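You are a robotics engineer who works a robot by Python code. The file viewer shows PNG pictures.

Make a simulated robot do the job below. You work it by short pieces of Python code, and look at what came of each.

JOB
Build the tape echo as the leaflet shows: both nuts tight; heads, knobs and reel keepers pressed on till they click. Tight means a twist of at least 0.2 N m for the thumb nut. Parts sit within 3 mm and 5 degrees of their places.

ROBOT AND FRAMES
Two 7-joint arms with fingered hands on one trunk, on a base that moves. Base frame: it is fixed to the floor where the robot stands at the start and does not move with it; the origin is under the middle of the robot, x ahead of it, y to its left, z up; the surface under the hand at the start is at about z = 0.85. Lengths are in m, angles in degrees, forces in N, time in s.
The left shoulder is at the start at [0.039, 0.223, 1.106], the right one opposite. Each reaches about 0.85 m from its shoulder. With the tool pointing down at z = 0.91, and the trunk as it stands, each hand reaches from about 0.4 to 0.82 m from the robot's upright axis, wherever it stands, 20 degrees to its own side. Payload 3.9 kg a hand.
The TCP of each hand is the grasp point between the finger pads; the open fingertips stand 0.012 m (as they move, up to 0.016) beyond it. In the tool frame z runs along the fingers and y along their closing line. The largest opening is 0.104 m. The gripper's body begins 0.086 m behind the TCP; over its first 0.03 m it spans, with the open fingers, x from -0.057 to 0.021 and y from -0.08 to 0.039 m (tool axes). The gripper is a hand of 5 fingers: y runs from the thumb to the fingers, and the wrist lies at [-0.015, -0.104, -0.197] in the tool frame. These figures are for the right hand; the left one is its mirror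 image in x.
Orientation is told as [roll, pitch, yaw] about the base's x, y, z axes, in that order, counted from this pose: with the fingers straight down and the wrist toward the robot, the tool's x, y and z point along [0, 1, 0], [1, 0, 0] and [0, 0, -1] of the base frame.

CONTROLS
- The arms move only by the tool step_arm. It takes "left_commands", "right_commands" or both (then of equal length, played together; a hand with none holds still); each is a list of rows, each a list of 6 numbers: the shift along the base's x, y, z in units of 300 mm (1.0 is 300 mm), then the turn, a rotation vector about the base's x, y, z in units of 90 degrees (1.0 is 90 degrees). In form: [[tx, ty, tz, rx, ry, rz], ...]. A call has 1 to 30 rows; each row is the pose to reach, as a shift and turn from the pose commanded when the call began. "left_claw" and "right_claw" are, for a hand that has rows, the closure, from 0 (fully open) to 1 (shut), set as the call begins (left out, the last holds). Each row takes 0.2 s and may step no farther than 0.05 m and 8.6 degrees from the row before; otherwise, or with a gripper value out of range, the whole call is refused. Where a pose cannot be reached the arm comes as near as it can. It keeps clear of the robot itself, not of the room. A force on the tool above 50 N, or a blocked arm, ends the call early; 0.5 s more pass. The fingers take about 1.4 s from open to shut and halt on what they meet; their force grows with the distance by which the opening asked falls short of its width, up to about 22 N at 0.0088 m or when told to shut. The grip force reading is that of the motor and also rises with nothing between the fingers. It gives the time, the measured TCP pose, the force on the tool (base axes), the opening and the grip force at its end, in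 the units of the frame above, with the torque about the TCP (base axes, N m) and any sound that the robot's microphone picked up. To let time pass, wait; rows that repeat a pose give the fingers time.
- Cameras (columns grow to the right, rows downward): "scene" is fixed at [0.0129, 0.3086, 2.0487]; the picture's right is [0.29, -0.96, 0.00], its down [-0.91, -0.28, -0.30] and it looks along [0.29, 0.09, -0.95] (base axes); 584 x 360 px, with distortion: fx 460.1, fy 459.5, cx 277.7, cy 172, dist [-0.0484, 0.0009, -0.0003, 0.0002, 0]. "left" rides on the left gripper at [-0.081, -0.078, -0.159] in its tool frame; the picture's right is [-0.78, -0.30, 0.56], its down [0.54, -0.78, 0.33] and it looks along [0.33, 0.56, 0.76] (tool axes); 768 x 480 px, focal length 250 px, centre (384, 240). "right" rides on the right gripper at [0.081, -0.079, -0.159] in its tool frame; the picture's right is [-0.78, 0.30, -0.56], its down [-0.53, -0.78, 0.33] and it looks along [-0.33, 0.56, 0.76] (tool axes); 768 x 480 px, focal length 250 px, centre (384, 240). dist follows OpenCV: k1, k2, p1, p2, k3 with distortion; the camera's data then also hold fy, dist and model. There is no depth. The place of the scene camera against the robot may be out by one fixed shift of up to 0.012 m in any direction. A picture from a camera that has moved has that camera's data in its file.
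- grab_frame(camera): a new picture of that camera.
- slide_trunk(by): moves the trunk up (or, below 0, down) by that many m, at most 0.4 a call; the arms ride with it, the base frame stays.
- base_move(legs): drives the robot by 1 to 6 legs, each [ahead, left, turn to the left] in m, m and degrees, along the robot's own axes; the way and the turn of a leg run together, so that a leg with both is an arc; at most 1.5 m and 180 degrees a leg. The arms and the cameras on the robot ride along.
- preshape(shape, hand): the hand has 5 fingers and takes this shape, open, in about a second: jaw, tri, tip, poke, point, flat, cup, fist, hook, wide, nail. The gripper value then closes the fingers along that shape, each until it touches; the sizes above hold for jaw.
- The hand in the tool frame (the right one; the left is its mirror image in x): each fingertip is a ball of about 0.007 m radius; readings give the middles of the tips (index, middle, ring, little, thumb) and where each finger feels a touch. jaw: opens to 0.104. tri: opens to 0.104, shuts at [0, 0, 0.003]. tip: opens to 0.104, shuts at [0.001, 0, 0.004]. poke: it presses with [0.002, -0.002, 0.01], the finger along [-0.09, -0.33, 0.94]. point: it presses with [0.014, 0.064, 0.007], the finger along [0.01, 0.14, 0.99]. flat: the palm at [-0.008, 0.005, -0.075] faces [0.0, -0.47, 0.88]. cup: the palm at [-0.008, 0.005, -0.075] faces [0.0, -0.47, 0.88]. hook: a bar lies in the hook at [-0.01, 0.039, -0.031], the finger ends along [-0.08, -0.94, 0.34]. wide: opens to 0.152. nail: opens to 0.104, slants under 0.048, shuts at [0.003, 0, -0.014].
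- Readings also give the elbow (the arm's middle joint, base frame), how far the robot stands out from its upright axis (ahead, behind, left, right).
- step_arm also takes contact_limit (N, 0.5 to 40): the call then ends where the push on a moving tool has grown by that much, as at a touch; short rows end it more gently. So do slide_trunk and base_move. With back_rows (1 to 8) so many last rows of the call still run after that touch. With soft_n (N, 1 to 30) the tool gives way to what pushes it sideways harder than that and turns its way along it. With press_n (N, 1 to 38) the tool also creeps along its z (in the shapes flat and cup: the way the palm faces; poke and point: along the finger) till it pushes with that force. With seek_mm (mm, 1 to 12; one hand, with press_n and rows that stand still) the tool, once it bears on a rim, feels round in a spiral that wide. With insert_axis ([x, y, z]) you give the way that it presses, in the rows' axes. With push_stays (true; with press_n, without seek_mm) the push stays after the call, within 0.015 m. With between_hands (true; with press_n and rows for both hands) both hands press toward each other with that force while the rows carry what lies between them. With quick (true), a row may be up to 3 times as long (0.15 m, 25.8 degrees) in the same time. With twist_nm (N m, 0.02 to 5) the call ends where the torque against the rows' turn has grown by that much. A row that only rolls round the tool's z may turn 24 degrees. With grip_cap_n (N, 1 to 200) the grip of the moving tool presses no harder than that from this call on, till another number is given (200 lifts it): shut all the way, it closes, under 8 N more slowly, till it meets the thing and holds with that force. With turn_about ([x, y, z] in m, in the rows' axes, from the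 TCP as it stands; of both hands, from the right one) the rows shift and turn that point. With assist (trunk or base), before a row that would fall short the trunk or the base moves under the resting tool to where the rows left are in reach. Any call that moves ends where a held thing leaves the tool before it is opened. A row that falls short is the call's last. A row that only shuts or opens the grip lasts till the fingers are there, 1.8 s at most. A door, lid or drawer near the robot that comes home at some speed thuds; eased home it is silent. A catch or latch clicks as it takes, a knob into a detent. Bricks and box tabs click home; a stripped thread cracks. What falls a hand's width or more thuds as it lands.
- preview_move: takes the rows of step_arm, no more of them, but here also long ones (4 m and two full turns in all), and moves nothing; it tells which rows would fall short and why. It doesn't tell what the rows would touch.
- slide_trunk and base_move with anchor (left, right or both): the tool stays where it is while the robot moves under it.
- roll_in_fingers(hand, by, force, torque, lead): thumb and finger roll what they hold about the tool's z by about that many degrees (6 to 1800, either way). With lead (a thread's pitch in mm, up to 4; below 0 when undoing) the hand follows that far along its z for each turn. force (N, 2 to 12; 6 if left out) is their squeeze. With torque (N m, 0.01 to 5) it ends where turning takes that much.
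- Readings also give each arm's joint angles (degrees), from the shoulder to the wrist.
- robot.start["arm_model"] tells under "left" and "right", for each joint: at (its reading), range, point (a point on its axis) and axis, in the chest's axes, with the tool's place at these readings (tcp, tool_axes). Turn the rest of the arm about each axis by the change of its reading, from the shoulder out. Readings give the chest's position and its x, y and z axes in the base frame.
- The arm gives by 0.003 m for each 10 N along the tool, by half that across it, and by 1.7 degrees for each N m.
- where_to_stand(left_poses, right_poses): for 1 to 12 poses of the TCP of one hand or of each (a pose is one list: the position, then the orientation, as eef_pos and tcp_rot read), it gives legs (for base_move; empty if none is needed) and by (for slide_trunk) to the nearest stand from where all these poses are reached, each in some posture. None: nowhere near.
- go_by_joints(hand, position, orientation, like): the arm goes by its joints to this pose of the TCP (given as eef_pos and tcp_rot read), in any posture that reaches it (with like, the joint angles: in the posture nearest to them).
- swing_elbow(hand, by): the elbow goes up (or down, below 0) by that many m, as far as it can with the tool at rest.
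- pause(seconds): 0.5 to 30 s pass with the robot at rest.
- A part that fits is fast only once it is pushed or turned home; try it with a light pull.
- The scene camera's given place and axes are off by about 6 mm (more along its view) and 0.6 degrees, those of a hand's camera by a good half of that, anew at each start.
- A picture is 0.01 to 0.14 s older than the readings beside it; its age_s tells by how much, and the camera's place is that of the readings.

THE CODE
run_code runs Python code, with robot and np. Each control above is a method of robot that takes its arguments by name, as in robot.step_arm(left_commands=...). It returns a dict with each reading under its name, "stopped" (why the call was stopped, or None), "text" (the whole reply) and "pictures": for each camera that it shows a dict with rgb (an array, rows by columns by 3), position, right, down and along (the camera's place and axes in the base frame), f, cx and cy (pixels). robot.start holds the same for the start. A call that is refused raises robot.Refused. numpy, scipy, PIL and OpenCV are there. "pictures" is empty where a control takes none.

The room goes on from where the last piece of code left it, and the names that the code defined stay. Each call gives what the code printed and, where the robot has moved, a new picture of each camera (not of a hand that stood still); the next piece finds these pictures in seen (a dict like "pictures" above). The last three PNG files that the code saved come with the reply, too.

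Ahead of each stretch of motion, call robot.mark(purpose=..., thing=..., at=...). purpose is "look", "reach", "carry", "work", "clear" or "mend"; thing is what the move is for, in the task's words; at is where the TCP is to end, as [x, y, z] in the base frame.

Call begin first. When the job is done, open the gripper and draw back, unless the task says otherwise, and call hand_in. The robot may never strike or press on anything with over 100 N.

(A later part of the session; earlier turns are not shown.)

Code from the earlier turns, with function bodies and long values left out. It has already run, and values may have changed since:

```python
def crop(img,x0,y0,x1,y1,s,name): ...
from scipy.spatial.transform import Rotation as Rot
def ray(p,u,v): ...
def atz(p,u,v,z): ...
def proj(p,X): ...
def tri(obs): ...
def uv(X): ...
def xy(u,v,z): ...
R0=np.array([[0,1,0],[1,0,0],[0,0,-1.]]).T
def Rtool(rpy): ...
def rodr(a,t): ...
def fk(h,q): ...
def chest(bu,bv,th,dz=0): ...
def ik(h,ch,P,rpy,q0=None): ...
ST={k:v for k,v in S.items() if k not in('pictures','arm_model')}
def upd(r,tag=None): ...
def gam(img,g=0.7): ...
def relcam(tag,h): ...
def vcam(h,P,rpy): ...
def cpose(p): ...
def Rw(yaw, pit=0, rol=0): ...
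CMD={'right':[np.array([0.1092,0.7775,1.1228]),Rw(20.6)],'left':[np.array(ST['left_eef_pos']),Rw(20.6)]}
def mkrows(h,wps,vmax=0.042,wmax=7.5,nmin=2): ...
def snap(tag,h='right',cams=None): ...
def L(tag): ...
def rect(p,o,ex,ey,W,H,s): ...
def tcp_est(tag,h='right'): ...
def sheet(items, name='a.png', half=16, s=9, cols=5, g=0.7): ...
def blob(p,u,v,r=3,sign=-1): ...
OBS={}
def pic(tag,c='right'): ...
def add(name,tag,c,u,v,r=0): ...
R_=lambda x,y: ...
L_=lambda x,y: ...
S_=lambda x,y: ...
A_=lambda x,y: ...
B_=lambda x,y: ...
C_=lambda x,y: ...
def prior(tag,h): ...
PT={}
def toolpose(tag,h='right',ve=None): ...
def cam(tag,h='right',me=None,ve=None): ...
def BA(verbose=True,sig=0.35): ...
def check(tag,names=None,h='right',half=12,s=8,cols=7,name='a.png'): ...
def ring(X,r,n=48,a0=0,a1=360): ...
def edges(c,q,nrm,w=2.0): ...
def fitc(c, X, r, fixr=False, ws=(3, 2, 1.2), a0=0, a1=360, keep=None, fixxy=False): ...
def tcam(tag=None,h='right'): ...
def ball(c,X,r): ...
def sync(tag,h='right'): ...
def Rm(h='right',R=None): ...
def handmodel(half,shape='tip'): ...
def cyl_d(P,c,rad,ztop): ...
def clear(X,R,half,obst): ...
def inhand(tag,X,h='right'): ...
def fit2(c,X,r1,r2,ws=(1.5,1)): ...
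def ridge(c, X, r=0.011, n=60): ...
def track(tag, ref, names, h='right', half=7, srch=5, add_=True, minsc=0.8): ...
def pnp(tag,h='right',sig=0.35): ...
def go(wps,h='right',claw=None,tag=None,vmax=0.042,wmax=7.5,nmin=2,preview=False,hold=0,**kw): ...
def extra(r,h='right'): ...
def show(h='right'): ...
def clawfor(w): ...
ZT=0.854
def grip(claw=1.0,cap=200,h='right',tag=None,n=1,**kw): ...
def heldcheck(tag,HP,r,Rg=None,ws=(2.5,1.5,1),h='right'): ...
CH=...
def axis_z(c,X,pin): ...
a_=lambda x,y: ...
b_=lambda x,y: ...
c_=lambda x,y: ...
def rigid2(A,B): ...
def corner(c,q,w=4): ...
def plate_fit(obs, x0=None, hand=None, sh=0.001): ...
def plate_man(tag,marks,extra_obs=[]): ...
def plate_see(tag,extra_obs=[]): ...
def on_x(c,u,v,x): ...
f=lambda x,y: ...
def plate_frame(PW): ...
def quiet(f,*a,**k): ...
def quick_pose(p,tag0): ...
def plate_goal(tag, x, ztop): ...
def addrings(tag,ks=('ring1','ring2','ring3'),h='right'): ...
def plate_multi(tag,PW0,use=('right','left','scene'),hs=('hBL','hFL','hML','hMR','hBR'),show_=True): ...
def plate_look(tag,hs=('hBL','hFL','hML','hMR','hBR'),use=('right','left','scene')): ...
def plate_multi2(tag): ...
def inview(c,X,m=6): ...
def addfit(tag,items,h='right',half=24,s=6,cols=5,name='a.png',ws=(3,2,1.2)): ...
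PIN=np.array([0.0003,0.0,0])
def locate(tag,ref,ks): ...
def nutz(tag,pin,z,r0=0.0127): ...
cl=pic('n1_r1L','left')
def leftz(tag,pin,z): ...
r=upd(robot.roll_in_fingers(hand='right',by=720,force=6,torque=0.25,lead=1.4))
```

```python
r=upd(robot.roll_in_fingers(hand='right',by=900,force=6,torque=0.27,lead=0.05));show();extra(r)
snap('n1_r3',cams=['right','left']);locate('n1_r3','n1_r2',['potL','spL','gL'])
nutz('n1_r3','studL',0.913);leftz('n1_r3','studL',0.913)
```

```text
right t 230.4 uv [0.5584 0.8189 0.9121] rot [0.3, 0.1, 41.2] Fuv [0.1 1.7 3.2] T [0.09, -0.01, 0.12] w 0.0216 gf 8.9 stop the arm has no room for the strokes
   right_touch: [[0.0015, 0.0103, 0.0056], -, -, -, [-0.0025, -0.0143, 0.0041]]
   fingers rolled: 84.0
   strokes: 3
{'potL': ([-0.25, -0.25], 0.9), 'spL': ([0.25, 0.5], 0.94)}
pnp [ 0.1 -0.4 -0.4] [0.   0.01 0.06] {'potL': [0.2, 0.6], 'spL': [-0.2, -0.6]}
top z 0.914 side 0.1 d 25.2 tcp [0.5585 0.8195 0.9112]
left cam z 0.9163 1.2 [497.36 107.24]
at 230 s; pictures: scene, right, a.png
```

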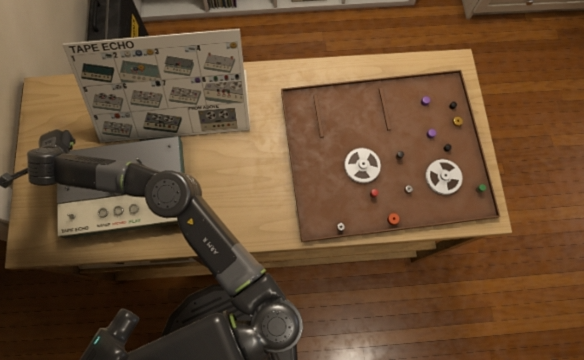

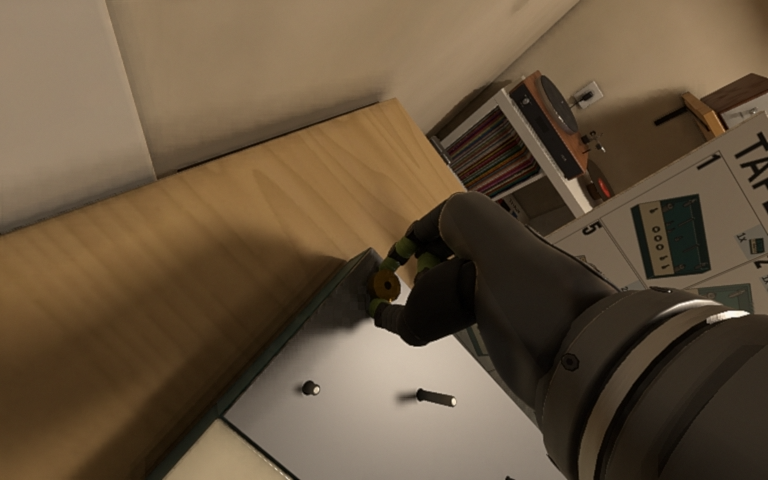

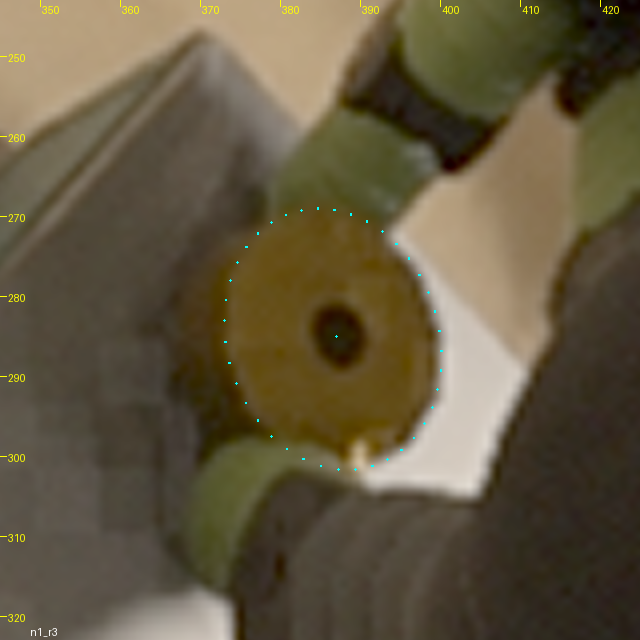

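```python
P,R=toolpose('n1_r3');CMD['right']=[P.copy(),Rot.from_matrix(R@R0.T)]
Xn=np.r_[PT['studL'][:2],0.9120]
go([(Xn,Rw(62)),(Xn,Rw(25))],preview=True)
r=go([(Xn,Rw(62))],claw=clawfor(0.034),hold=1,wmax=8,tag='n1_back',grip_cap_n=200);print(r['right_joint angles'])
track('n1_back','n1_r2',['potL','spL','gL'],half=5);pnp('n1_back');nutz('n1_back','studL',0.914)
for yw in(30,20,10): go([(Xn,Rw(yw))],preview=True)
```

```text
13 every row is in reach
right t 233.4 uv [0.5573 0.819  0.9137] rot [0.1, -0.2, 83.1] Fuv [-0.3  0.9  1. ] T [0.0, 0.06, -0.01] w 0.0314 gf 0.1 stop 
   right_touch: [-, -, -, -, [0.0043, -0.0284, 0.0118]]
[94.4, -3.1, -85.8, 46.9, -99.9, 55.3, -169.7]
{'potL': ([1.5, 0.75], 0.89), 'spL': ([2.5, 1.5], 0.99), 'gL': ([0.5, 1.5], 0.96)}
pnp [-0.6  0.5 -1.2] [-0.   -0.01 -0.04] {'potL': [-0.2, 0.6], 'spL': [-0.0, -0.1], 'gL': [0.0, -0.3]}
top z 0.9143 side 0.3 d 25.5 tcp [0.5564 0.8198 0.9123]
7 every row is in reach
8 every row is in reach
9 every row is in reach
at 233 s; pictures: scene, right, a.png
```

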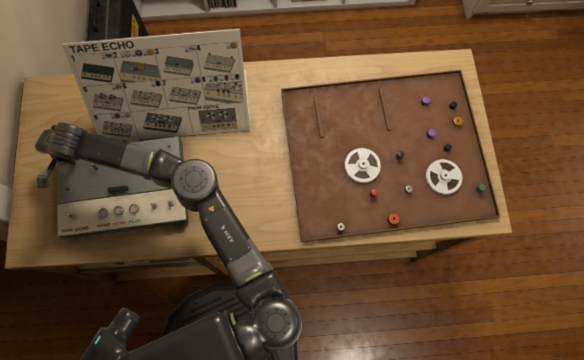

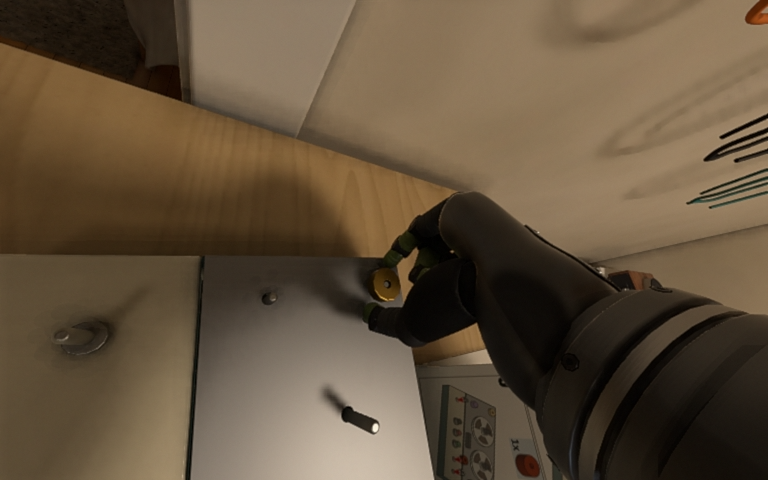

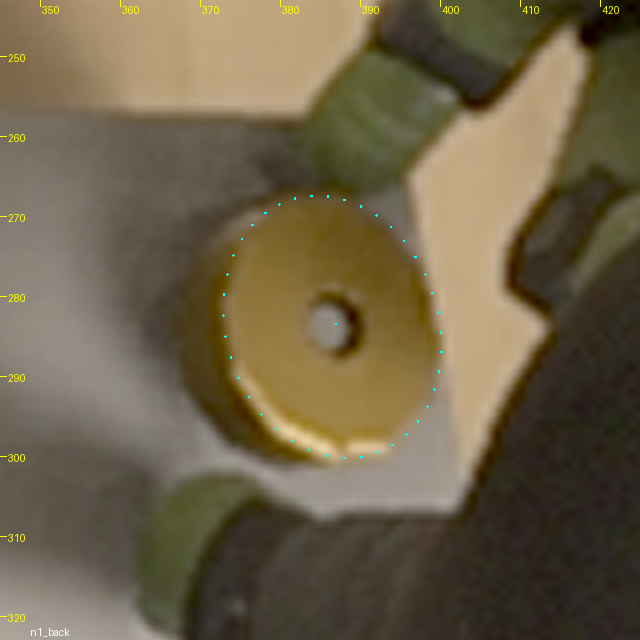

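```python
CMD['right'][0]=CMD['right'][0]+xy(0,-0.001,0)
r=grip(1.0,200,n=2)
def twist(deg,tw,step=2.0,shift=np.zeros(3)):
    n=int(np.ceil(abs(deg)/step));rows=[list(shift/0.3*min(1,(i+1)/3))+[0,0,deg*(i+1)/n/90] for i in range(n)]
    y0=ST['right_tcp_rot'][2];r=upd(robot.step_arm(right_commands=rows,twist_nm=tw));show();extra(r);print('  turned',round(r['right_tcp_rot'][2]-y0,1),r['right_fingertips'][0],r['right_fingertips'][4])
    CMD['right']=[np.array(r['right_eef_pos']),Rot.from_euler('xyz',r['right_tcp_rot'],degrees=True)];return r
r=twist(-50,0.28,shift=xy(0,-0.001,0))
snap('n1_t1');crop(gam(pic('n1_t1')['rgb'],0.5),340,240,430,330,8,'a.png')
```

```text
right t 234.9 uv [0.5572 0.8188 0.9134] rot [0.2, -0.2, 83.0] Fuv [-0.6 -1.   1. ] T [-0.03, 0.01, 0.0] w 0.0174 gf 22.2 stop 
   right_mean force: [-0.34, -0.5, 1.18]
   right_touch: [[-0.0001, 0.0122, 0.0049], -, -, -, [-0.0004, -0.0129, 0.0039]]
  tips [0.0013, 0.0152, 0.0038] [-0.0011, -0.0176, 0.003]
right t 242.4 uv [0.5556 0.8192 0.912 ] rot [-0.3, -0.1, 33.4] Fuv [-1.1  2.1  1.1] T [0.01, -0.03, 0.3] w 0.0178 gf 21.8 stop 
   right_touch: [[0.0012, 0.0132, 0.004], -, -, -, [-0.0003, -0.0114, 0.0028]]
  turned -49.6 [0.002, 0.0156, 0.0038] [-0.0011, -0.0176, 0.003]
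at 242 s; pictures: scene, right, a.png
```

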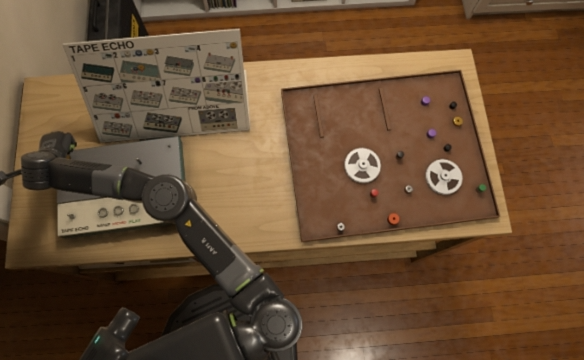

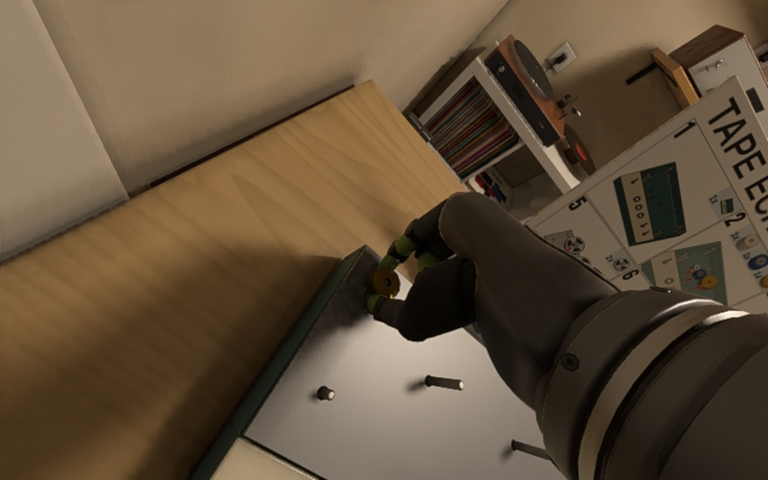

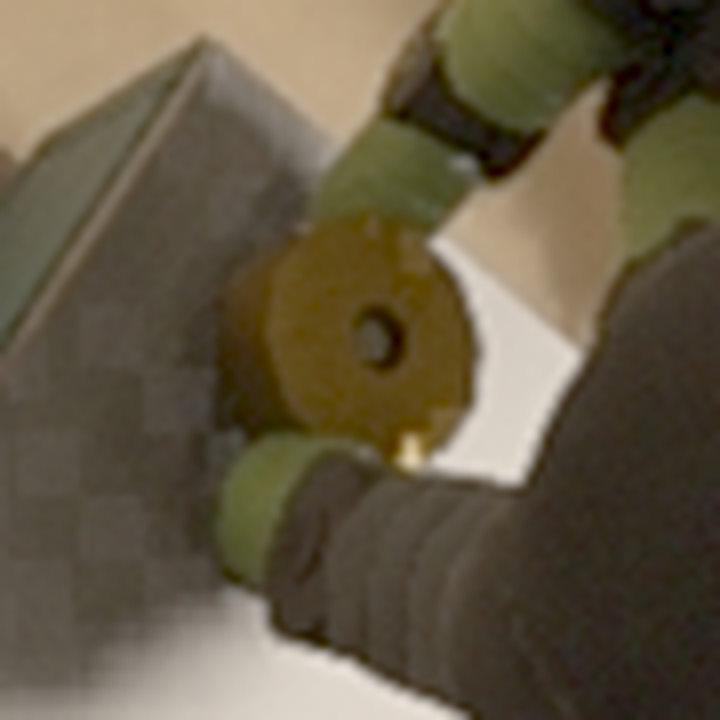

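```python
for i in range(3):
    r=upd(robot.pause(seconds=0.5));print(r['right_wrist_torque'],r['right_mean force'])
extra(r)
```

```text
[0.0, -0.02, 0.27] [-0.62, 2.22, 0.45]
[0.06, -0.01, 0.27] [-0.28, 2.58, 0.8]
[0.03, 0.02, 0.07] [1.17, 7.34, 0.75]
   right_mean force: [1.17, 7.34, 0.75]
   right_touch: [[0.0009, 0.0075, 0.002], -, -, -, [0.0072, 0.0053, -0.0032]]
at 244 s; pictures: scene, right
```

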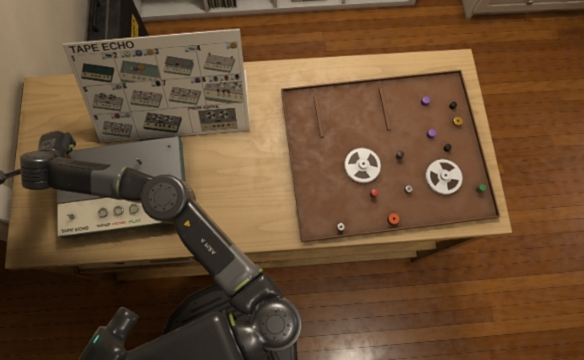

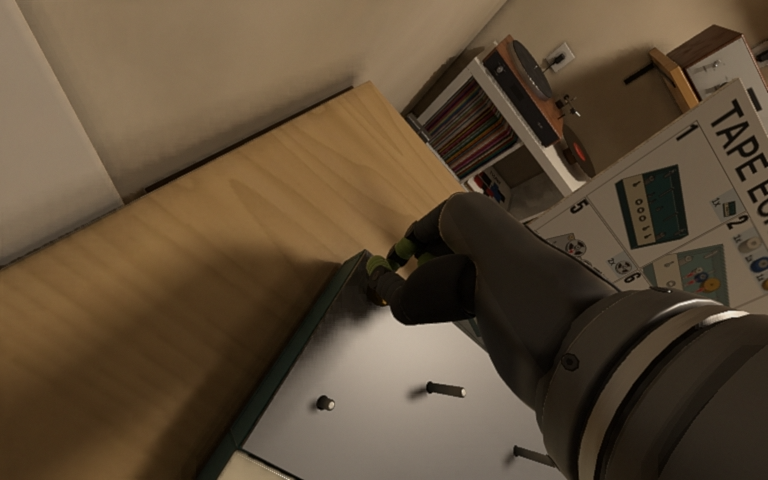

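```python
print(r['right_fingertips'],r['right_grip_width'])
X=CMD['right'][0]+xy(-0.01,-0.01,0.07)
robot.mark(purpose='clear',thing='left thumb nut',at=list(X))
r=go([(CMD['right'][0]+[0,0,0.025],None),(X,Rw(25))],claw=clawfor(0.040),hold=2,vmax=0.025,tag='n1_up')
snap('n1_upL','left',cams=['left','scene'])
print(check('n1_up',['studL','potL','spL','spR','potR','gL','ring1','ring2','ring3','cFL','pP'],half=14,s=6,cols=9))
cl=dict(cam('standA','left'));cl['rgb']=pic('n1_upL','left')['rgb']
sheet([(k,cl,*proj(cl,PT[k])) for k in('potL','spL','spR','potR','gL','pP','cFL','ring1','ring3')],'b.png',half=12,s=7,cols=9)
```

```text
[[0.002, 0.0112, 0.0019], [-0.0077, -0.0024, -0.0593], [-0.025, -0.0052, -0.0666], [-0.0373, -0.006, -0.0703], [0.0137, 0.0087, -0.0067]] 0.0163
right t 247.2 uv [0.5461 0.8069 0.9816] rot [0.3, 0.3, 45.5] Fuv [0.4 1.  0. ] T [-0.01, 0.04, -0.02] w 0.0417 gf 0.0 stop 
{'studL': array([347.6, 281.5]), 'potL': array([284.1, 348.6]), 'spL': array([387.2, 369. ]), 'spR': array([462. , 456.1]), 'gL': array([197.4, 463.1])}
at 247 s; pictures: scene, right, a.png, b.png
```

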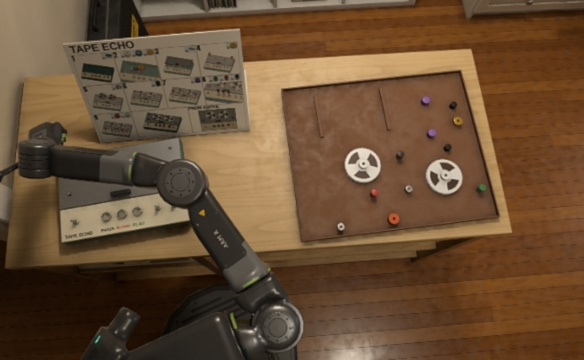

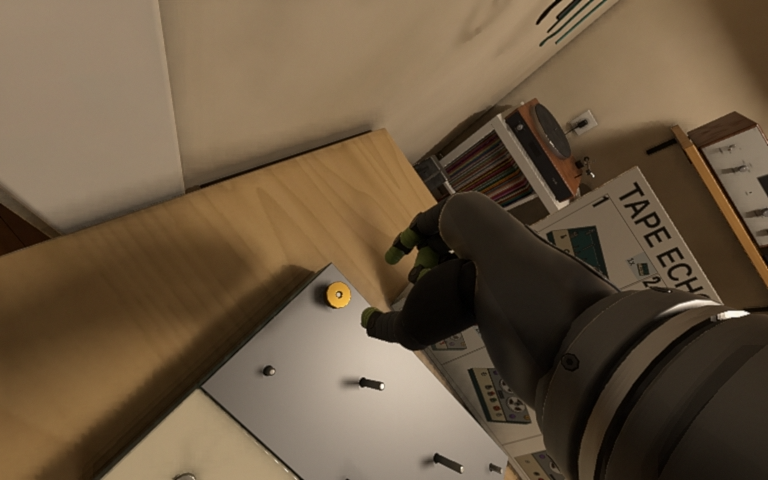

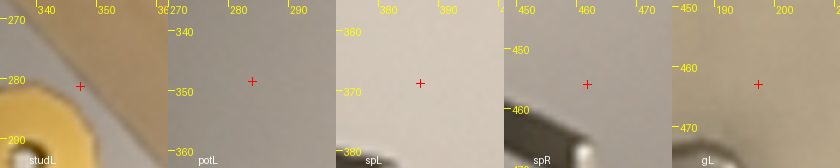

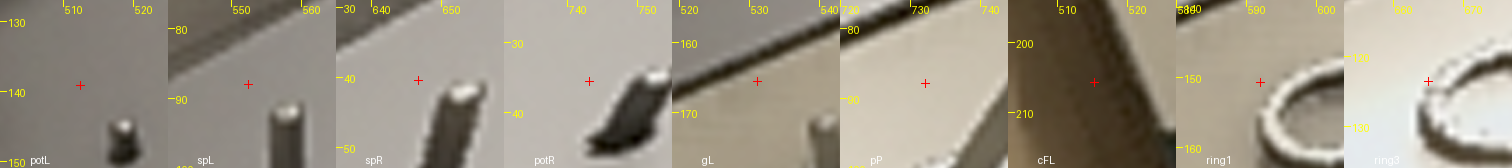

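```python
CM={k:PT[k].copy() for k in CH}
c0=cam('p_up');c1=cam('p_o2')
X,e_=tri([(cam('p_o2'),*corner(cam('p_o2'),(478.5,417.5),2)),(cam('p_up'),444.5,412.5)])
CM['gR']=CM['gL']+(CM['potR']-CM['potL'])/np.linalg.norm(CM['potR']-CM['potL'])*0.256
OBS0={k:dict(v) for k,v in OBS.items()}
def chassis_fit(obs):
    A=np.array([CM[k] for c,k,q in obs]);B=np.array([atz(c,*q,CM[k][2]) for c,k,q in obs]);t,d,res,Rz=rigid2(A,B)
    for k in CM: PT[k]=np.r_[Rz@CM[k][:2]+d,CM[k][2]]
    print('chassis turn',round(t,2),'shift of middle',(uv(PT['pin3']-CM['pin3'])*1000).round(1),'res',res.round(1).tolist())
c=cam('n1_up');obs=[(c,'potL',(271.3,370.5)),(c,'spL',(381.3,386.5)),(c,'spR',(461.5,469.5)),(c,'studL',(339.3,294.5))]
obs+=[(cl,'spL',(558,91.7)),(cl,'spR',(653.3,41.6)),(cl,'potL',(518.7,144.8)),(cl,'gL',(540.7,171.3))]
chassis_fit(obs)
sheet([(k,cc,*proj(cc,PT[k])) for cc,k,q in obs]+[(k,cl,*proj(cl,PT[k])) for k in('potR','pP','ring2','cFL')]+[('studR',c,*proj(c,PT['studR']))]+[(k,cam('p_o2'),*proj(cam('p_o2'),CM[k])) for k in('gR',)]+[(k,cam('p_up'),*proj(cam('p_up'),CM[k])) for k in('gR',)],'a.png',half=10,s=8,cols=8)
def phase12(tag,X,a0=0,a1=360,keep=None):
    c=cam(tag);X,rr,e=fitc(c,X,0.0127,ws=(2,1.2,1),keep=keep);Wp=np.array([atz(c,*p,X[2]) for p in e])-X;a=np.arctan2(Wp[:,1],Wp[:,0]);d=(np.hypot(Wp[:,0],Wp[:,1])-rr)*1000;ok=np.abs(d)<0.7
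    z=(d[ok]*np.exp(12j*a[ok])).mean()*2;print(tag,'corner angle mod 30:',round(np.degrees(np.angle(z))/12%30,1),'amp',round(abs(z),2))
for t in('n1_r3','n1_back','n1_t1'): phase12(t,np.r_[CM['studL'][:2],0.914])
phase12('n1_up',np.r_[PT['studL'][:2],0.914])
```

```text
chassis turn 2.33 shift of middle [-10.5  -5.5   0. ] res [[0.6, -0.6], [0.7, 0.7], [-0.2, 0.7], [-1.0, 0.5], [-0.4, -0.4], [-1.1, -0.5], [0.9, -0.1], [0.4, -0.4]]
n1_r3 corner angle mod 30: 13.5 amp 0.11
n1_back corner angle mod 30: 14.1 amp 0.15
n1_t1 corner angle mod 30: 2.6 amp 0.1
n1_up corner angle mod 30: 3.4 amp 0.15
at 247 s; pictures: a.png
```

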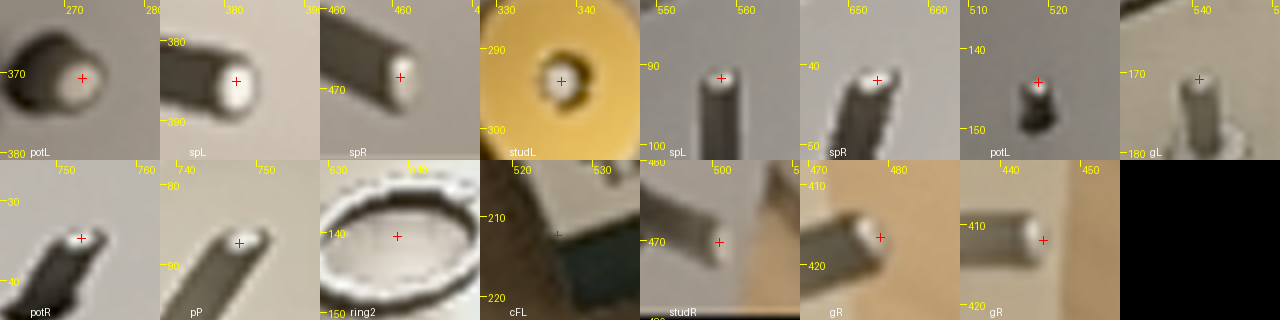

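```python
X,e_=tri([(cam('p_o2'),478.0,415.9),(cam('p_up'),444.3,411.6)]);g2=[atz(cam('p_o2'),478.0,415.9,CM['gL'][2]),atz(cam('p_up'),444.3,411.6,CM['gL'][2])];print(uv(g2[0]),uv(g2[1]),uv(CM['gR']))
CM['gR']=np.mean(g2,axis=0);chassis_fit(obs)
N2=uv(PT['nut2'])
robot.mark(purpose='reach',thing='second thumb nut',at=list(xy(N2[0],N2[1],0.867)))
r=upd(robot.base_move(legs=[[-0.0264,-0.0702,0]]));show();print(r['robot x, y, heading'])
snap('standB',cams=['right','left','scene'])
P,R=toolpose('standB');CMD['right']=[P.copy(),Rot.from_matrix(R@R0.T)]
ch=(np.array(ST['chest position']),np.array(ST['chest axes']).T)
w=[(xy(0.55,0.40,1.0),Rw(-5)),(xy(0.58,0.0,0.99),Rw(-42)),(xy(N2[0]-0.003,N2[1]+0.012,0.93),Rw(-60)),(xy(N2[0],N2[1],0.895),Rw(-60))]
go(w+[(xy(N2[0],N2[1],0.867),None)],preview=True)
```

```text
[0.4166 0.5412 0.9226] [0.4162 0.5414 0.9226] [0.4165 0.5398 0.9226]
chassis turn 2.33 shift of middle [-10.5  -5.5   0. ] res [[0.6, -0.6], [0.7, 0.7], [-0.2, 0.7], [-1.0, 0.5], [-0.4, -0.4], [-1.1, -0.5], [0.9, -0.1], [0.4, -0.4]]
right t 248.9 uv [0.5464 0.7336 0.9826] rot [0.3, 0.3, 45.4] Fuv [ 0.4 -0.5 -0.4] T [0.03, 0.03, 0.02] w 0.0413 gf 0.2 stop 
[-0.1481, 0.3768, 41.4]
28 every row is in reach
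at 249 s; pictures: scene, right, left
```

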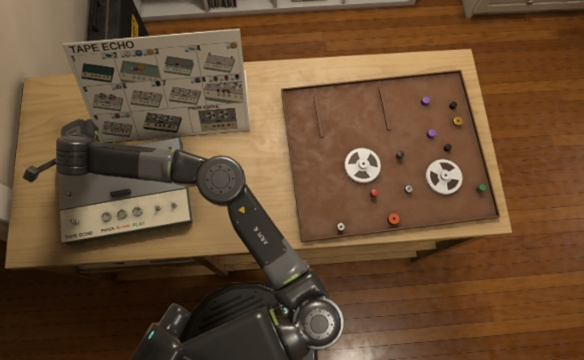

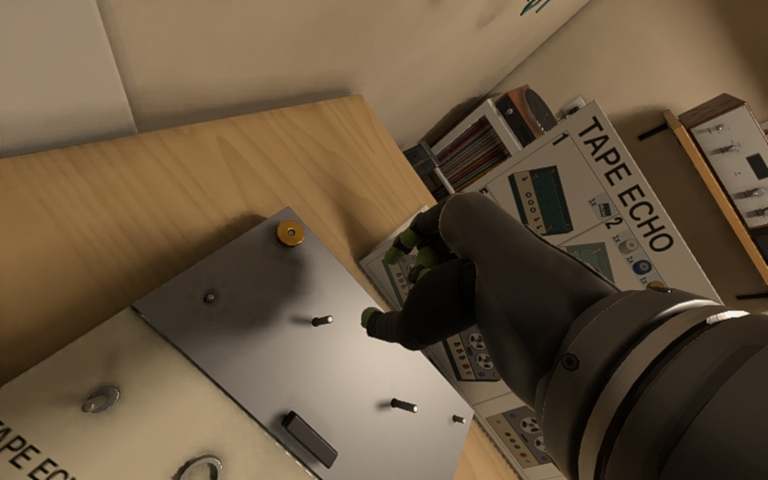

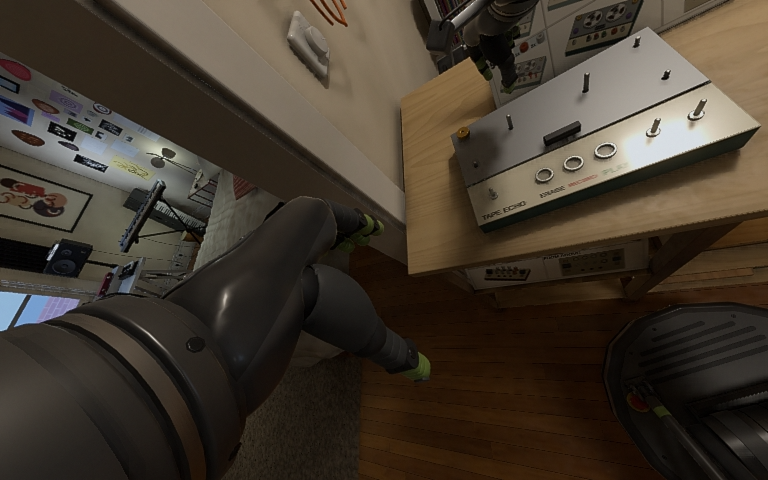

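```python
r=go(w,tag='n2_hov');print(r['right_joint angles'])
addfit('n2_hov',[('nut2',.0127),('keep1',.0088),('knob1',.011),('knob2',.011),('keep2',.0088),('black',.0086),('reel2',.012)],ws=(3,2,1),half=26,s=4,cols=7);pnp('n2_hov')
```

```text
right t 255.4 uv [ 0.6055 -0.256   0.897 ] rot [0.1, -0.2, -39.0] Fuv [-0.6 -0.4  0.1] T [0.0, 0.0, 0.0] w 0.0413 gf 0.0 stop 
[96.3, 89.4, -92.0, 55.8, -118.5, 64.3, -125.7]
nut2 [ 1.  -0.1  0. ] 25.8  | keep1 [ 1.1 -0.1  0. ] 17.4  | knob1 [0.5 0.3 0. ] 20.3 DROPPED | knob2 [1.  0.8 0. ] 20.9  | keep2 [ 0.8 -0.1  0. ] 17.6  | black out
reel2 out

pnp [-1.1 -0.5 -0.6] [0.   0.01 0.01] {'nut2': [-0.1, 0.2], 'knob2': [0.7, -0.4], 'keep1': [-0.2, 0.0], 'keep2': [-0.3, 0.4]}
at 255 s; pictures: scene, right, left, a.png
```

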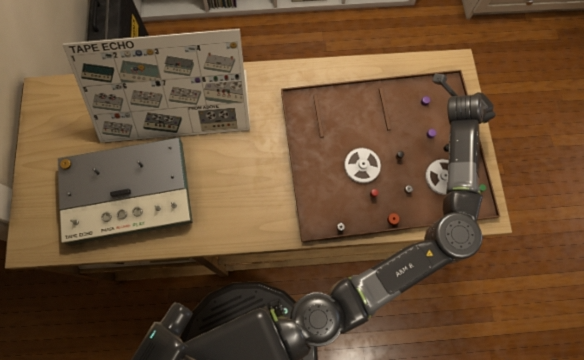

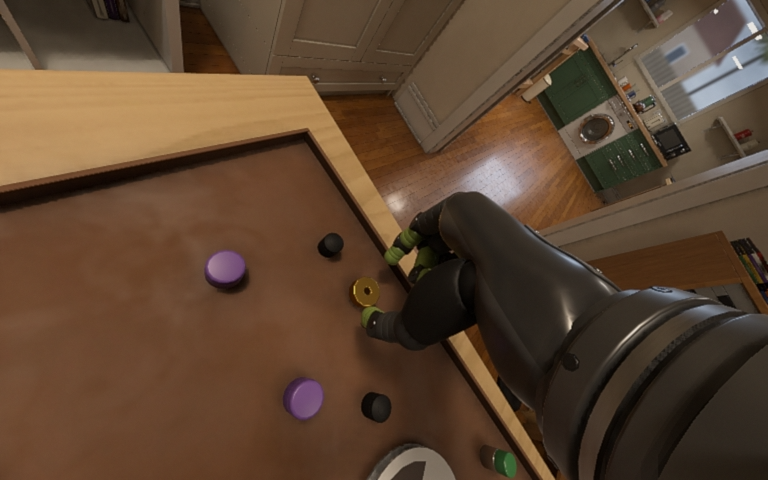

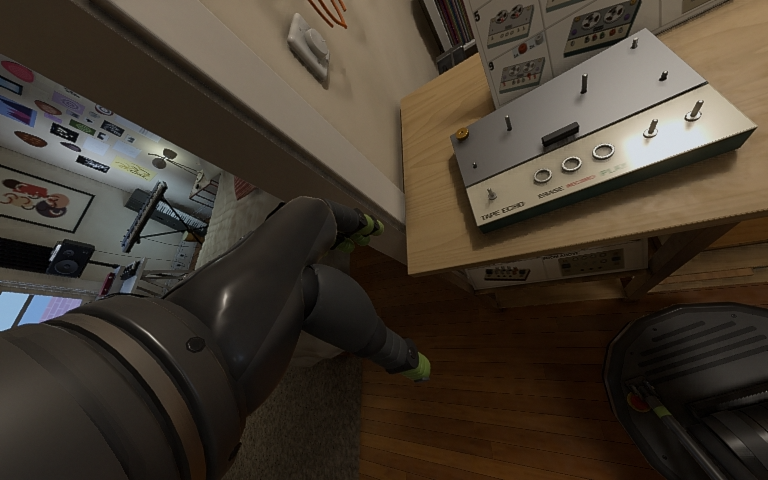

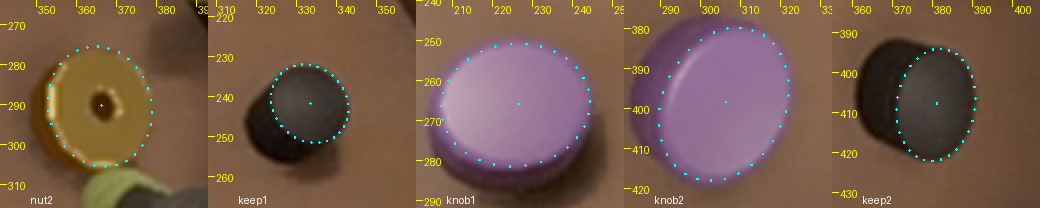

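```python
def resync(tag):
    sync(tag);CMD['right'][1]=Rot.from_matrix(toolpose(tag)[1]@R0.T)
def pick(hov,name,r0,ztcp,yaw,cap,tag,refs,rol=0):
    c=cam(hov);X,rr,_=fitc(c,PT[name],r0);resync(hov);R=Rw(yaw,0,rol)
    Xg=np.r_[X[:2],ztcp]-Rm(R=R)@PIN
    go([(Xg+[0,0,0.012],R),(Xg,R)],vmax=0.012,contact_limit=4)
    grip(1.0,cap,tag=tag)
    if refs: addfit(tag,refs,ws=(3,2,1),half=26,s=4,cols=7);pnp(tag)
    c=cam(tag);Xf,rf,_=fitc(c,np.r_[X[:2],PT[name][2]],r0);HP=inhand(tag,Xf);print('part',uv(Xf),'d',round(rf*2000,1),'in hand',HP)
    sheet([('n',c,385,283,[proj(c,ring(Xf,rf,40)),proj(c,Xf),proj(c,ring(np.r_[Xf[:2],ZT],rf,40))])],'b.png',half=35,s=8,g=0.5)
    sync(tag);return HP
HP=pick('n2_hov','nut2',0.0127,0.8678,-60,12,'n2_grip',[('keep1',.0088),('knob2',.0105),('keep2',.0088),('knob1',.0103)])
R=Rw(52);Hh=0.014;X=PT['studR']+[0,0,Hh+0.010]-Rm(R=R)@HP
w=[(CMD['right'][0]+xy(0,0.005,0.06),None),(xy(0.56,0.12,1.0),Rw(-10)),(X+xy(-0.005,-0.05,0.05),Rw(46)),(X+[0,0,0.02],R),(X,R)]
go(w+[(X-[0,0,0.026],R)],preview=True)
```

```text
sync [ 0.3 -2.4  0.2] rot err [-0.   -0.22 -0.03]
right t 257.2 uv [ 0.6033 -0.2531  0.8675] rot [-0.1, 0.1, -39.0] Fuv [ 0.   0.4 -0.3] T [0.01, 0.02, -0.01] w 0.0414 gf 0.1 stop 
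   right_touch: [-, -, -, -, [0.0039, -0.0308, 0.012]]
right t 257.9 uv [ 0.6037 -0.2528  0.8677] rot [0.0, 0.1, -39.0] Fuv [-1.   0.3  0.2] T [0.0, 0.05, 0.01] w 0.0288 gf 0.2 stop 
   right_mean force: [-0.24, 0.05, 1.1]
   right_touch: [-, -, -, -, [0.0044, -0.0249, 0.0123]]
  tips [0.0, 0.0207, 0.0039] [0.0, -0.0209, 0.0029]
keep1 [ 0.3 -0.2  0. ] 17.4  | knob2 [0.7 0.3 0. ] 20.8  | keep2 [ 0.6 -0.4  0. ] 17.4  | knob1 [-0.1 -0.3  0. ] 20.3  | 
pnp [-0.2  0.3  0.5] [ 0.02  0.01 -0.  ] {'knob1': [-0.4, -0.3], 'knob2': [1.0, -0.3], 'keep1': [-0.1, 0.3], 'keep2': [-0.2, 0.5]}
part [ 0.6034 -0.2544  0.8681] d 25.8 in hand [-0.0009  0.0011 -0.0009]
sync [ 0.1  2.1 -0.6] rot err [ 0.19  0.1  -0.01]
25 every row is in reach
at 258 s; pictures: scene, right, a.png, b.png
```

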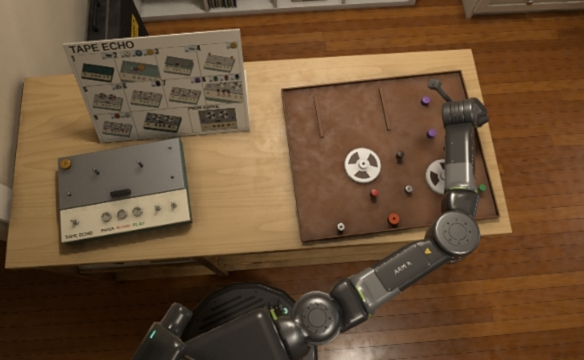

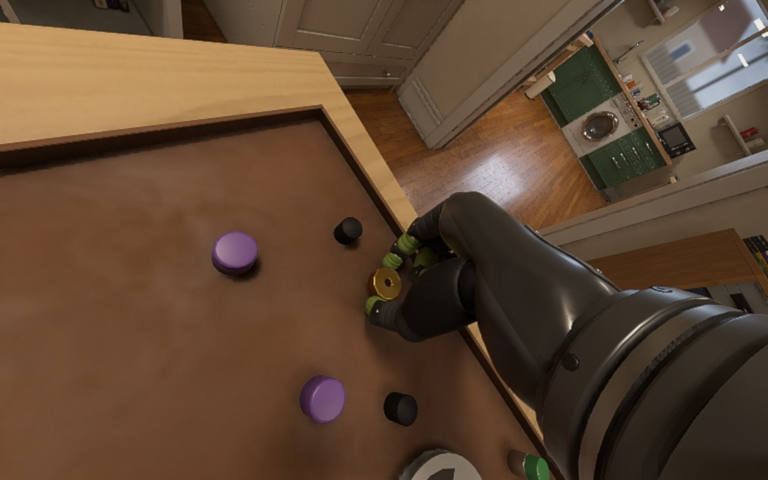

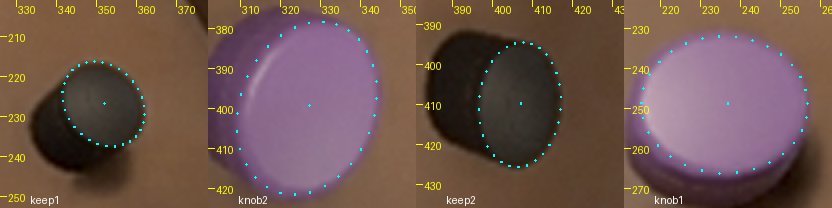

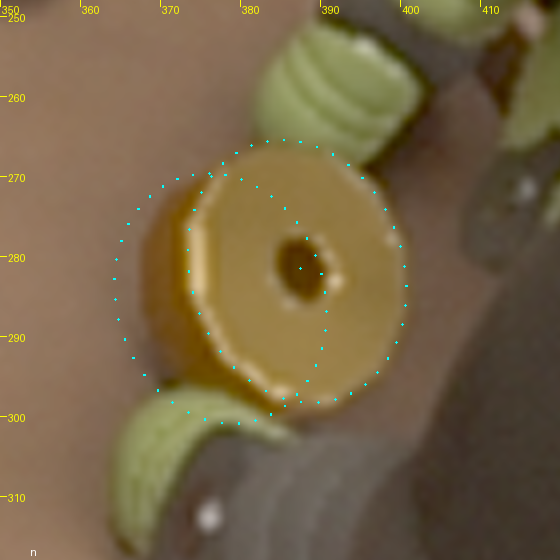

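```python
r=grip(1.0,12,n=4,tag='n2_grip')
addfit('n2_grip',[('keep1',.0088),('keep2',.0088),('knob1',.0103)],ws=(3,2,1),half=26,s=4,cols=7) if False else None
```

```text
right t 259.4 uv [ 0.6036 -0.2532  0.8673] rot [-0.1, 0.1, -39.0] Fuv [-0.5 -0.2  1.3] T [0.0, 0.0, 0.0] w 0.022 gf 12.2 stop 
   right_mean force: [0.08, -0.21, 0.88]
   right_touch: [[0.0008, 0.0129, 0.0032], -, -, -, [-0.0012, -0.012, 0.0024]]
  tips [-0.0003, 0.0173, 0.0032] [0.0001, -0.0171, 0.0031]
at 259 s; pictures: scene
```

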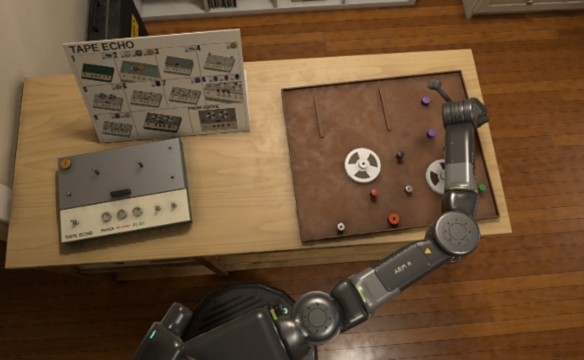

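```python
c=cam('n2_grip');Xf,rf,_=fitc(c,PT['nut2'],0.0127);HP=inhand('n2_grip',Xf);print(HP,rf)
R=Rw(52);X=PT['studR']+[0,0,Hh+0.010]-Rm(R=R)@HP
w=[(CMD['right'][0]+xy(0,0.005,0.06),None),(xy(0.56,0.12,1.0),Rw(-10)),(X+xy(-0.005,-0.05,0.05),Rw(46)),(X+[0,0,0.02],R),(X,R)]
robot.mark(purpose='carry',thing='second thumb nut to the right stud',at=list(X-[0,0,0.018]))
r=go(w,tag='n2_pin');print(r['right_joint angles'])
CH=['spL','spR','potL','potR','studL','studR','gL','gR','pP','ring1','ring2','ring3']
print(check('n2_pin',CH,half=12,s=7,cols=9))
Xf,d=heldcheck('n2_pin',HP,0.0127);c=cam('n2_pin')
sheet([('n',c,378,286,[proj(c,ring(Xf,0.0127,40)),proj(c,Xf),proj(c,ring(np.r_[PT['studR'][:2],0.899],0.0035,12))])],'b.png',half=35,s=9,g=0.5)
```

```text
[-0.0016  0.0012 -0.0009] 0.012908965263580041
right t 265.4 uv [0.5672 0.5425 0.9351] rot [-0.1, 0.0, 73.2] Fuv [ 0.9 -0.5 -0.5] T [-0.01, -0.01, 0.01] w 0.0215 gf 12.0 stop 
   right_touch: [[0.0014, 0.013, 0.002], -, -, -, [-0.0006, -0.0108, 0.0029]]
[96.9, 34.0, -84.8, 92.1, -106.9, 62.7, -150.0]
{'spL': array([277.9,  70.8]), 'spR': array([315.7, 196. ]), 'potR': array([270.9, 319.3]), 'studL': array([289.9,  32.7]), 'studR': array([373.2, 288.8]), 'gR': array([ 91.5, 365.4]), 'pP': array([ 79.7, 274.2]), 'ring1': array([69. , 77.3]), 'ring2': array([ 76.1, 132.7]), 'ring3': array([ 84. , 193.7])}
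held: shift [ 0.4  0.1 -0. ] d 25.9
at 265 s; pictures: scene, right, a.png, b.png
```

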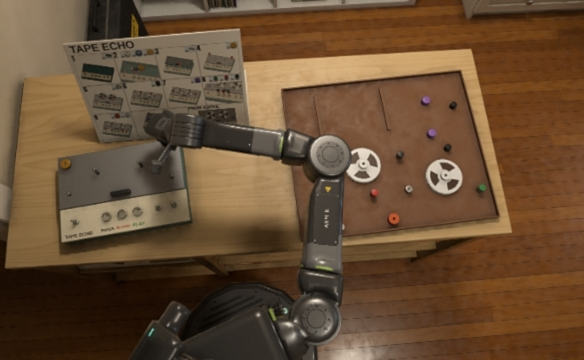

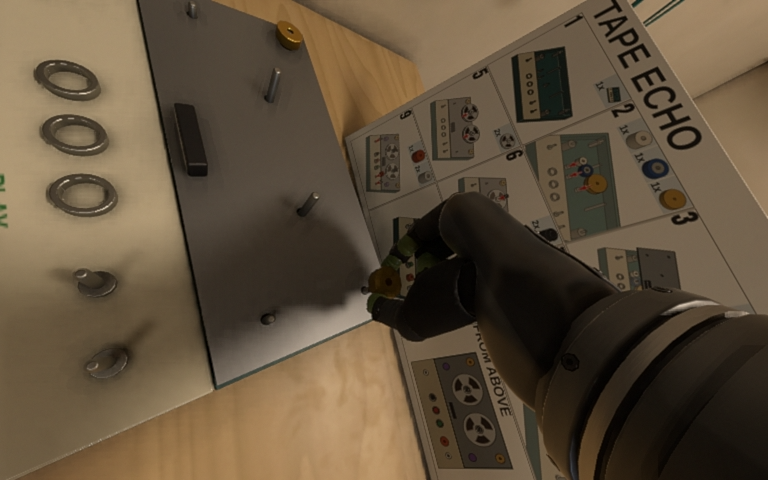

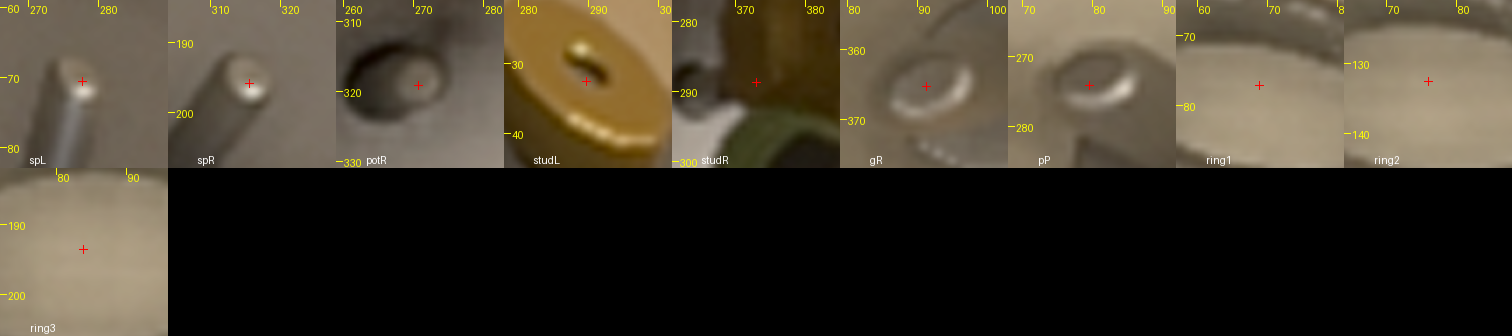

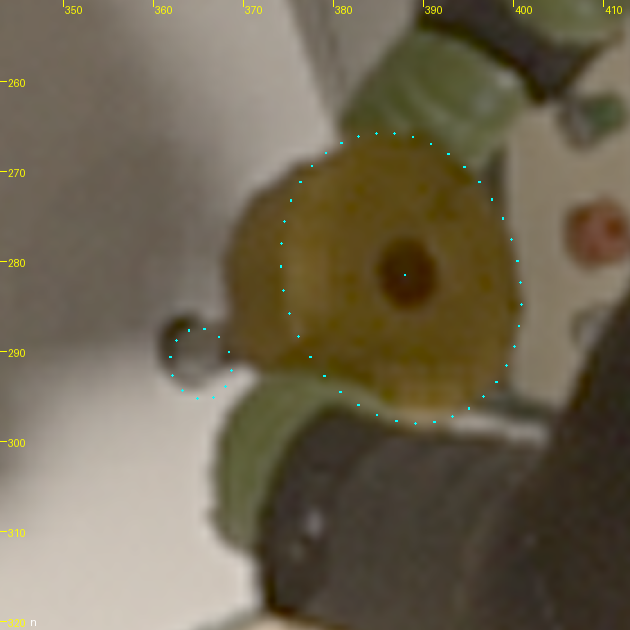

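```python
OBS['gR']={}
for k,q in {'spL':(277.3,70.4),'spR':(315.7,195.4),'potR':(271.3,318.6),'gR':(92.4,365.2),'pP':(80.2,273.3)}.items(): add(k,'n2_pin','right',*q)
pnp('n2_pin');Xf,d=heldcheck('n2_pin',HP,0.0127);c=cam('n2_pin');print('stud base seen',uv(atz(c,365.0,290.6,0.899)),uv(PT['studR']))
HP=inhand('n2_pin',Xf);D=PT['studR']-Xf;print(uv(D)*1000)
sync('n2_pin');X=CMD['right'][0]+[D[0],D[1],0]
r=go([(X-[0,0,0.003],None),(X-[0,0,0.024],None)],vmax=0.003,contact_limit=3.5,tag='n2_down')
locate('n2_down','n2_pin',['potR','spR','spL','gR','pP'])
Xf,d=heldcheck('n2_down',HP,0.0127);print('nut top',uv(Xf),'stud',uv(PT['studR']));nutz('n2_down','studR',0.917)
```

```text
pnp [-0.2 -0.5 -0.1] [ 0.01  0.   -0.09] {'spL': [0.5, -0.1], 'spR': [0.1, 0.1], 'pP': [0.0, 0.4], 'potR': [-0.1, 0.1], 'gR': [-0.2, -0.5]}
held: shift [ 0.4  0.1 -0. ] d 25.9
stud base seen [0.5688 0.541  0.899 ] [0.5693 0.5407 0.9123]
[  0.4276  -1.0387 -23.315 ]
sync [-0.1  0.7 -0.7] rot err [-0.05 -0.03  0.11]
!! off by [ 1.3 -0.3 13. ]
right t 267.5 uv [0.5688 0.54   0.9237] rot [-0.1, 0.0, 73.2] Fuv [0.6 0.3 1. ] T [0.02, 0.07, 0.02] w 0.0215 gf 11.8 stop stopped in row 8 (right hand): the force on the tool changed by as much as was asked; the 
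   right_touch: [[0.0006, 0.0126, 0.0027], -, -, -, [0.0003, -0.0113, 0.0032]]
{'potR': ([0.0, -1.0], 0.69), 'spR': ([0.0, 0.0], 0.97), 'spL': ([0.0, 0.0], 0.99), 'gR': ([1.0, -0.5], 0.94), 'pP': ([0.75, -0.25], 0.99)}
pnp [-0.2 -0.3  0.2] [ 0.01 -0.   -0.06] {'spL': [0.4, -0.0], 'spR': [0.1, -0.0], 'pP': [0.0, 0.6], 'gR': [-0.3, -0.5]}
held: shift [ 0.3  0.2 -0. ] d 25.6
nut top [0.5702 0.5399 0.9247] stud [0.5693 0.5407 0.9123]
top z 0.9155 side 0.3 d 24.2 tcp [0.5685 0.5393 0.9237]
at 267 s; pictures: scene, right, a.png
```

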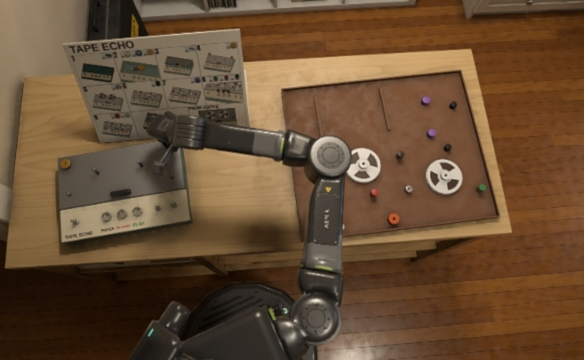

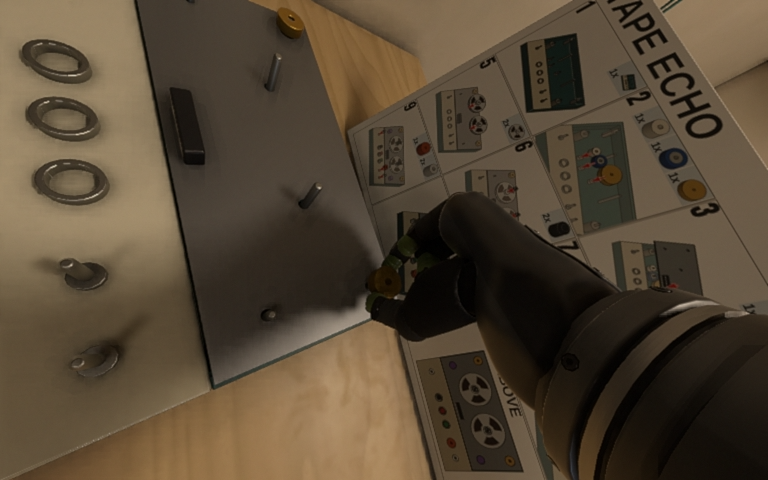

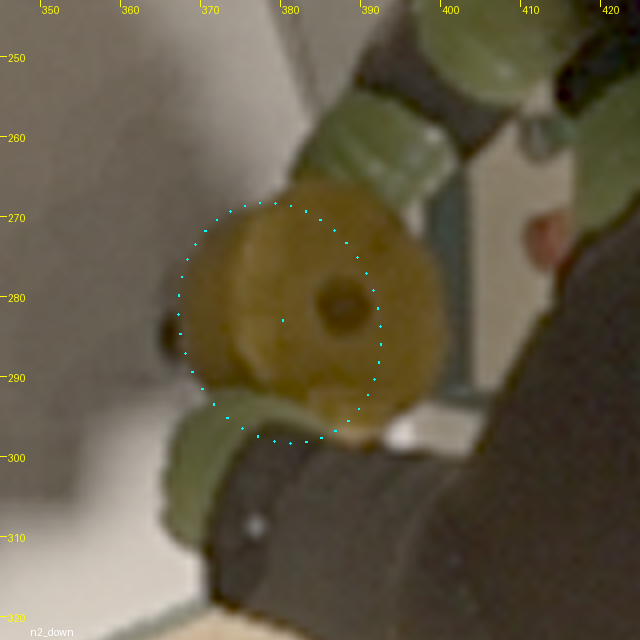

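```python
HP=inhand('n2_down',Xf);D=PT['studR']-Xf;CMD['right'][0]=toolpose('n2_down')[0].copy();X=CMD['right'][0]+[D[0],D[1],0]
r=go([(X+[0,0,0.0003],None),(X-[0,0,0.012],None)],vmax=0.0015,contact_limit=4,tag='n2_down2')
locate('n2_down2','n2_down',['spR','spL','gR','pP'])
Xf,d=heldcheck('n2_down2',HP,0.0127);print('nut top',uv(Xf),'stud',uv(PT['studR']));nutz('n2_down2','studR',Xf[2])
```

```text
!! off by [-0.3  0.1  4.2]
right t 270.1 uv [0.5674 0.5402 0.9159] rot [-0.1, 0.1, 73.1] Fuv [2.1 1.5 1.5] T [0.03, -0.02, 0.0] w 0.0202 gf 11.7 stop stopped in row 11 (right hand): the force on the tool changed by as much as was asked; the
   right_touch: [[0.001, 0.0141, 0.0046], -, -, -, [0.0, -0.0104, 0.0029]]
{'spR': ([-0.25, -0.25], 0.97), 'spL': ([-0.5, -0.25], 0.99), 'gR': ([-1.25, 0.25], 0.97), 'pP': ([-1.0, 0.0], 0.99)}
pnp [ 0.2 -0.1 -0.1] [ 0.02 -0.   -0.04] {'spL': [0.4, -0.1], 'spR': [-0.0, 0.0], 'pP': [-0.1, 0.6], 'gR': [-0.1, -0.5]}
held: shift [-0.6  0.8 -0. ] d 25.6
nut top [0.5704 0.5413 0.9162] stud [0.5693 0.5407 0.9123]
top z 0.9177 side 0.5 d 25.6 tcp [0.5678 0.5405 0.9152]
at 270 s; pictures: scene, right, a.png
```

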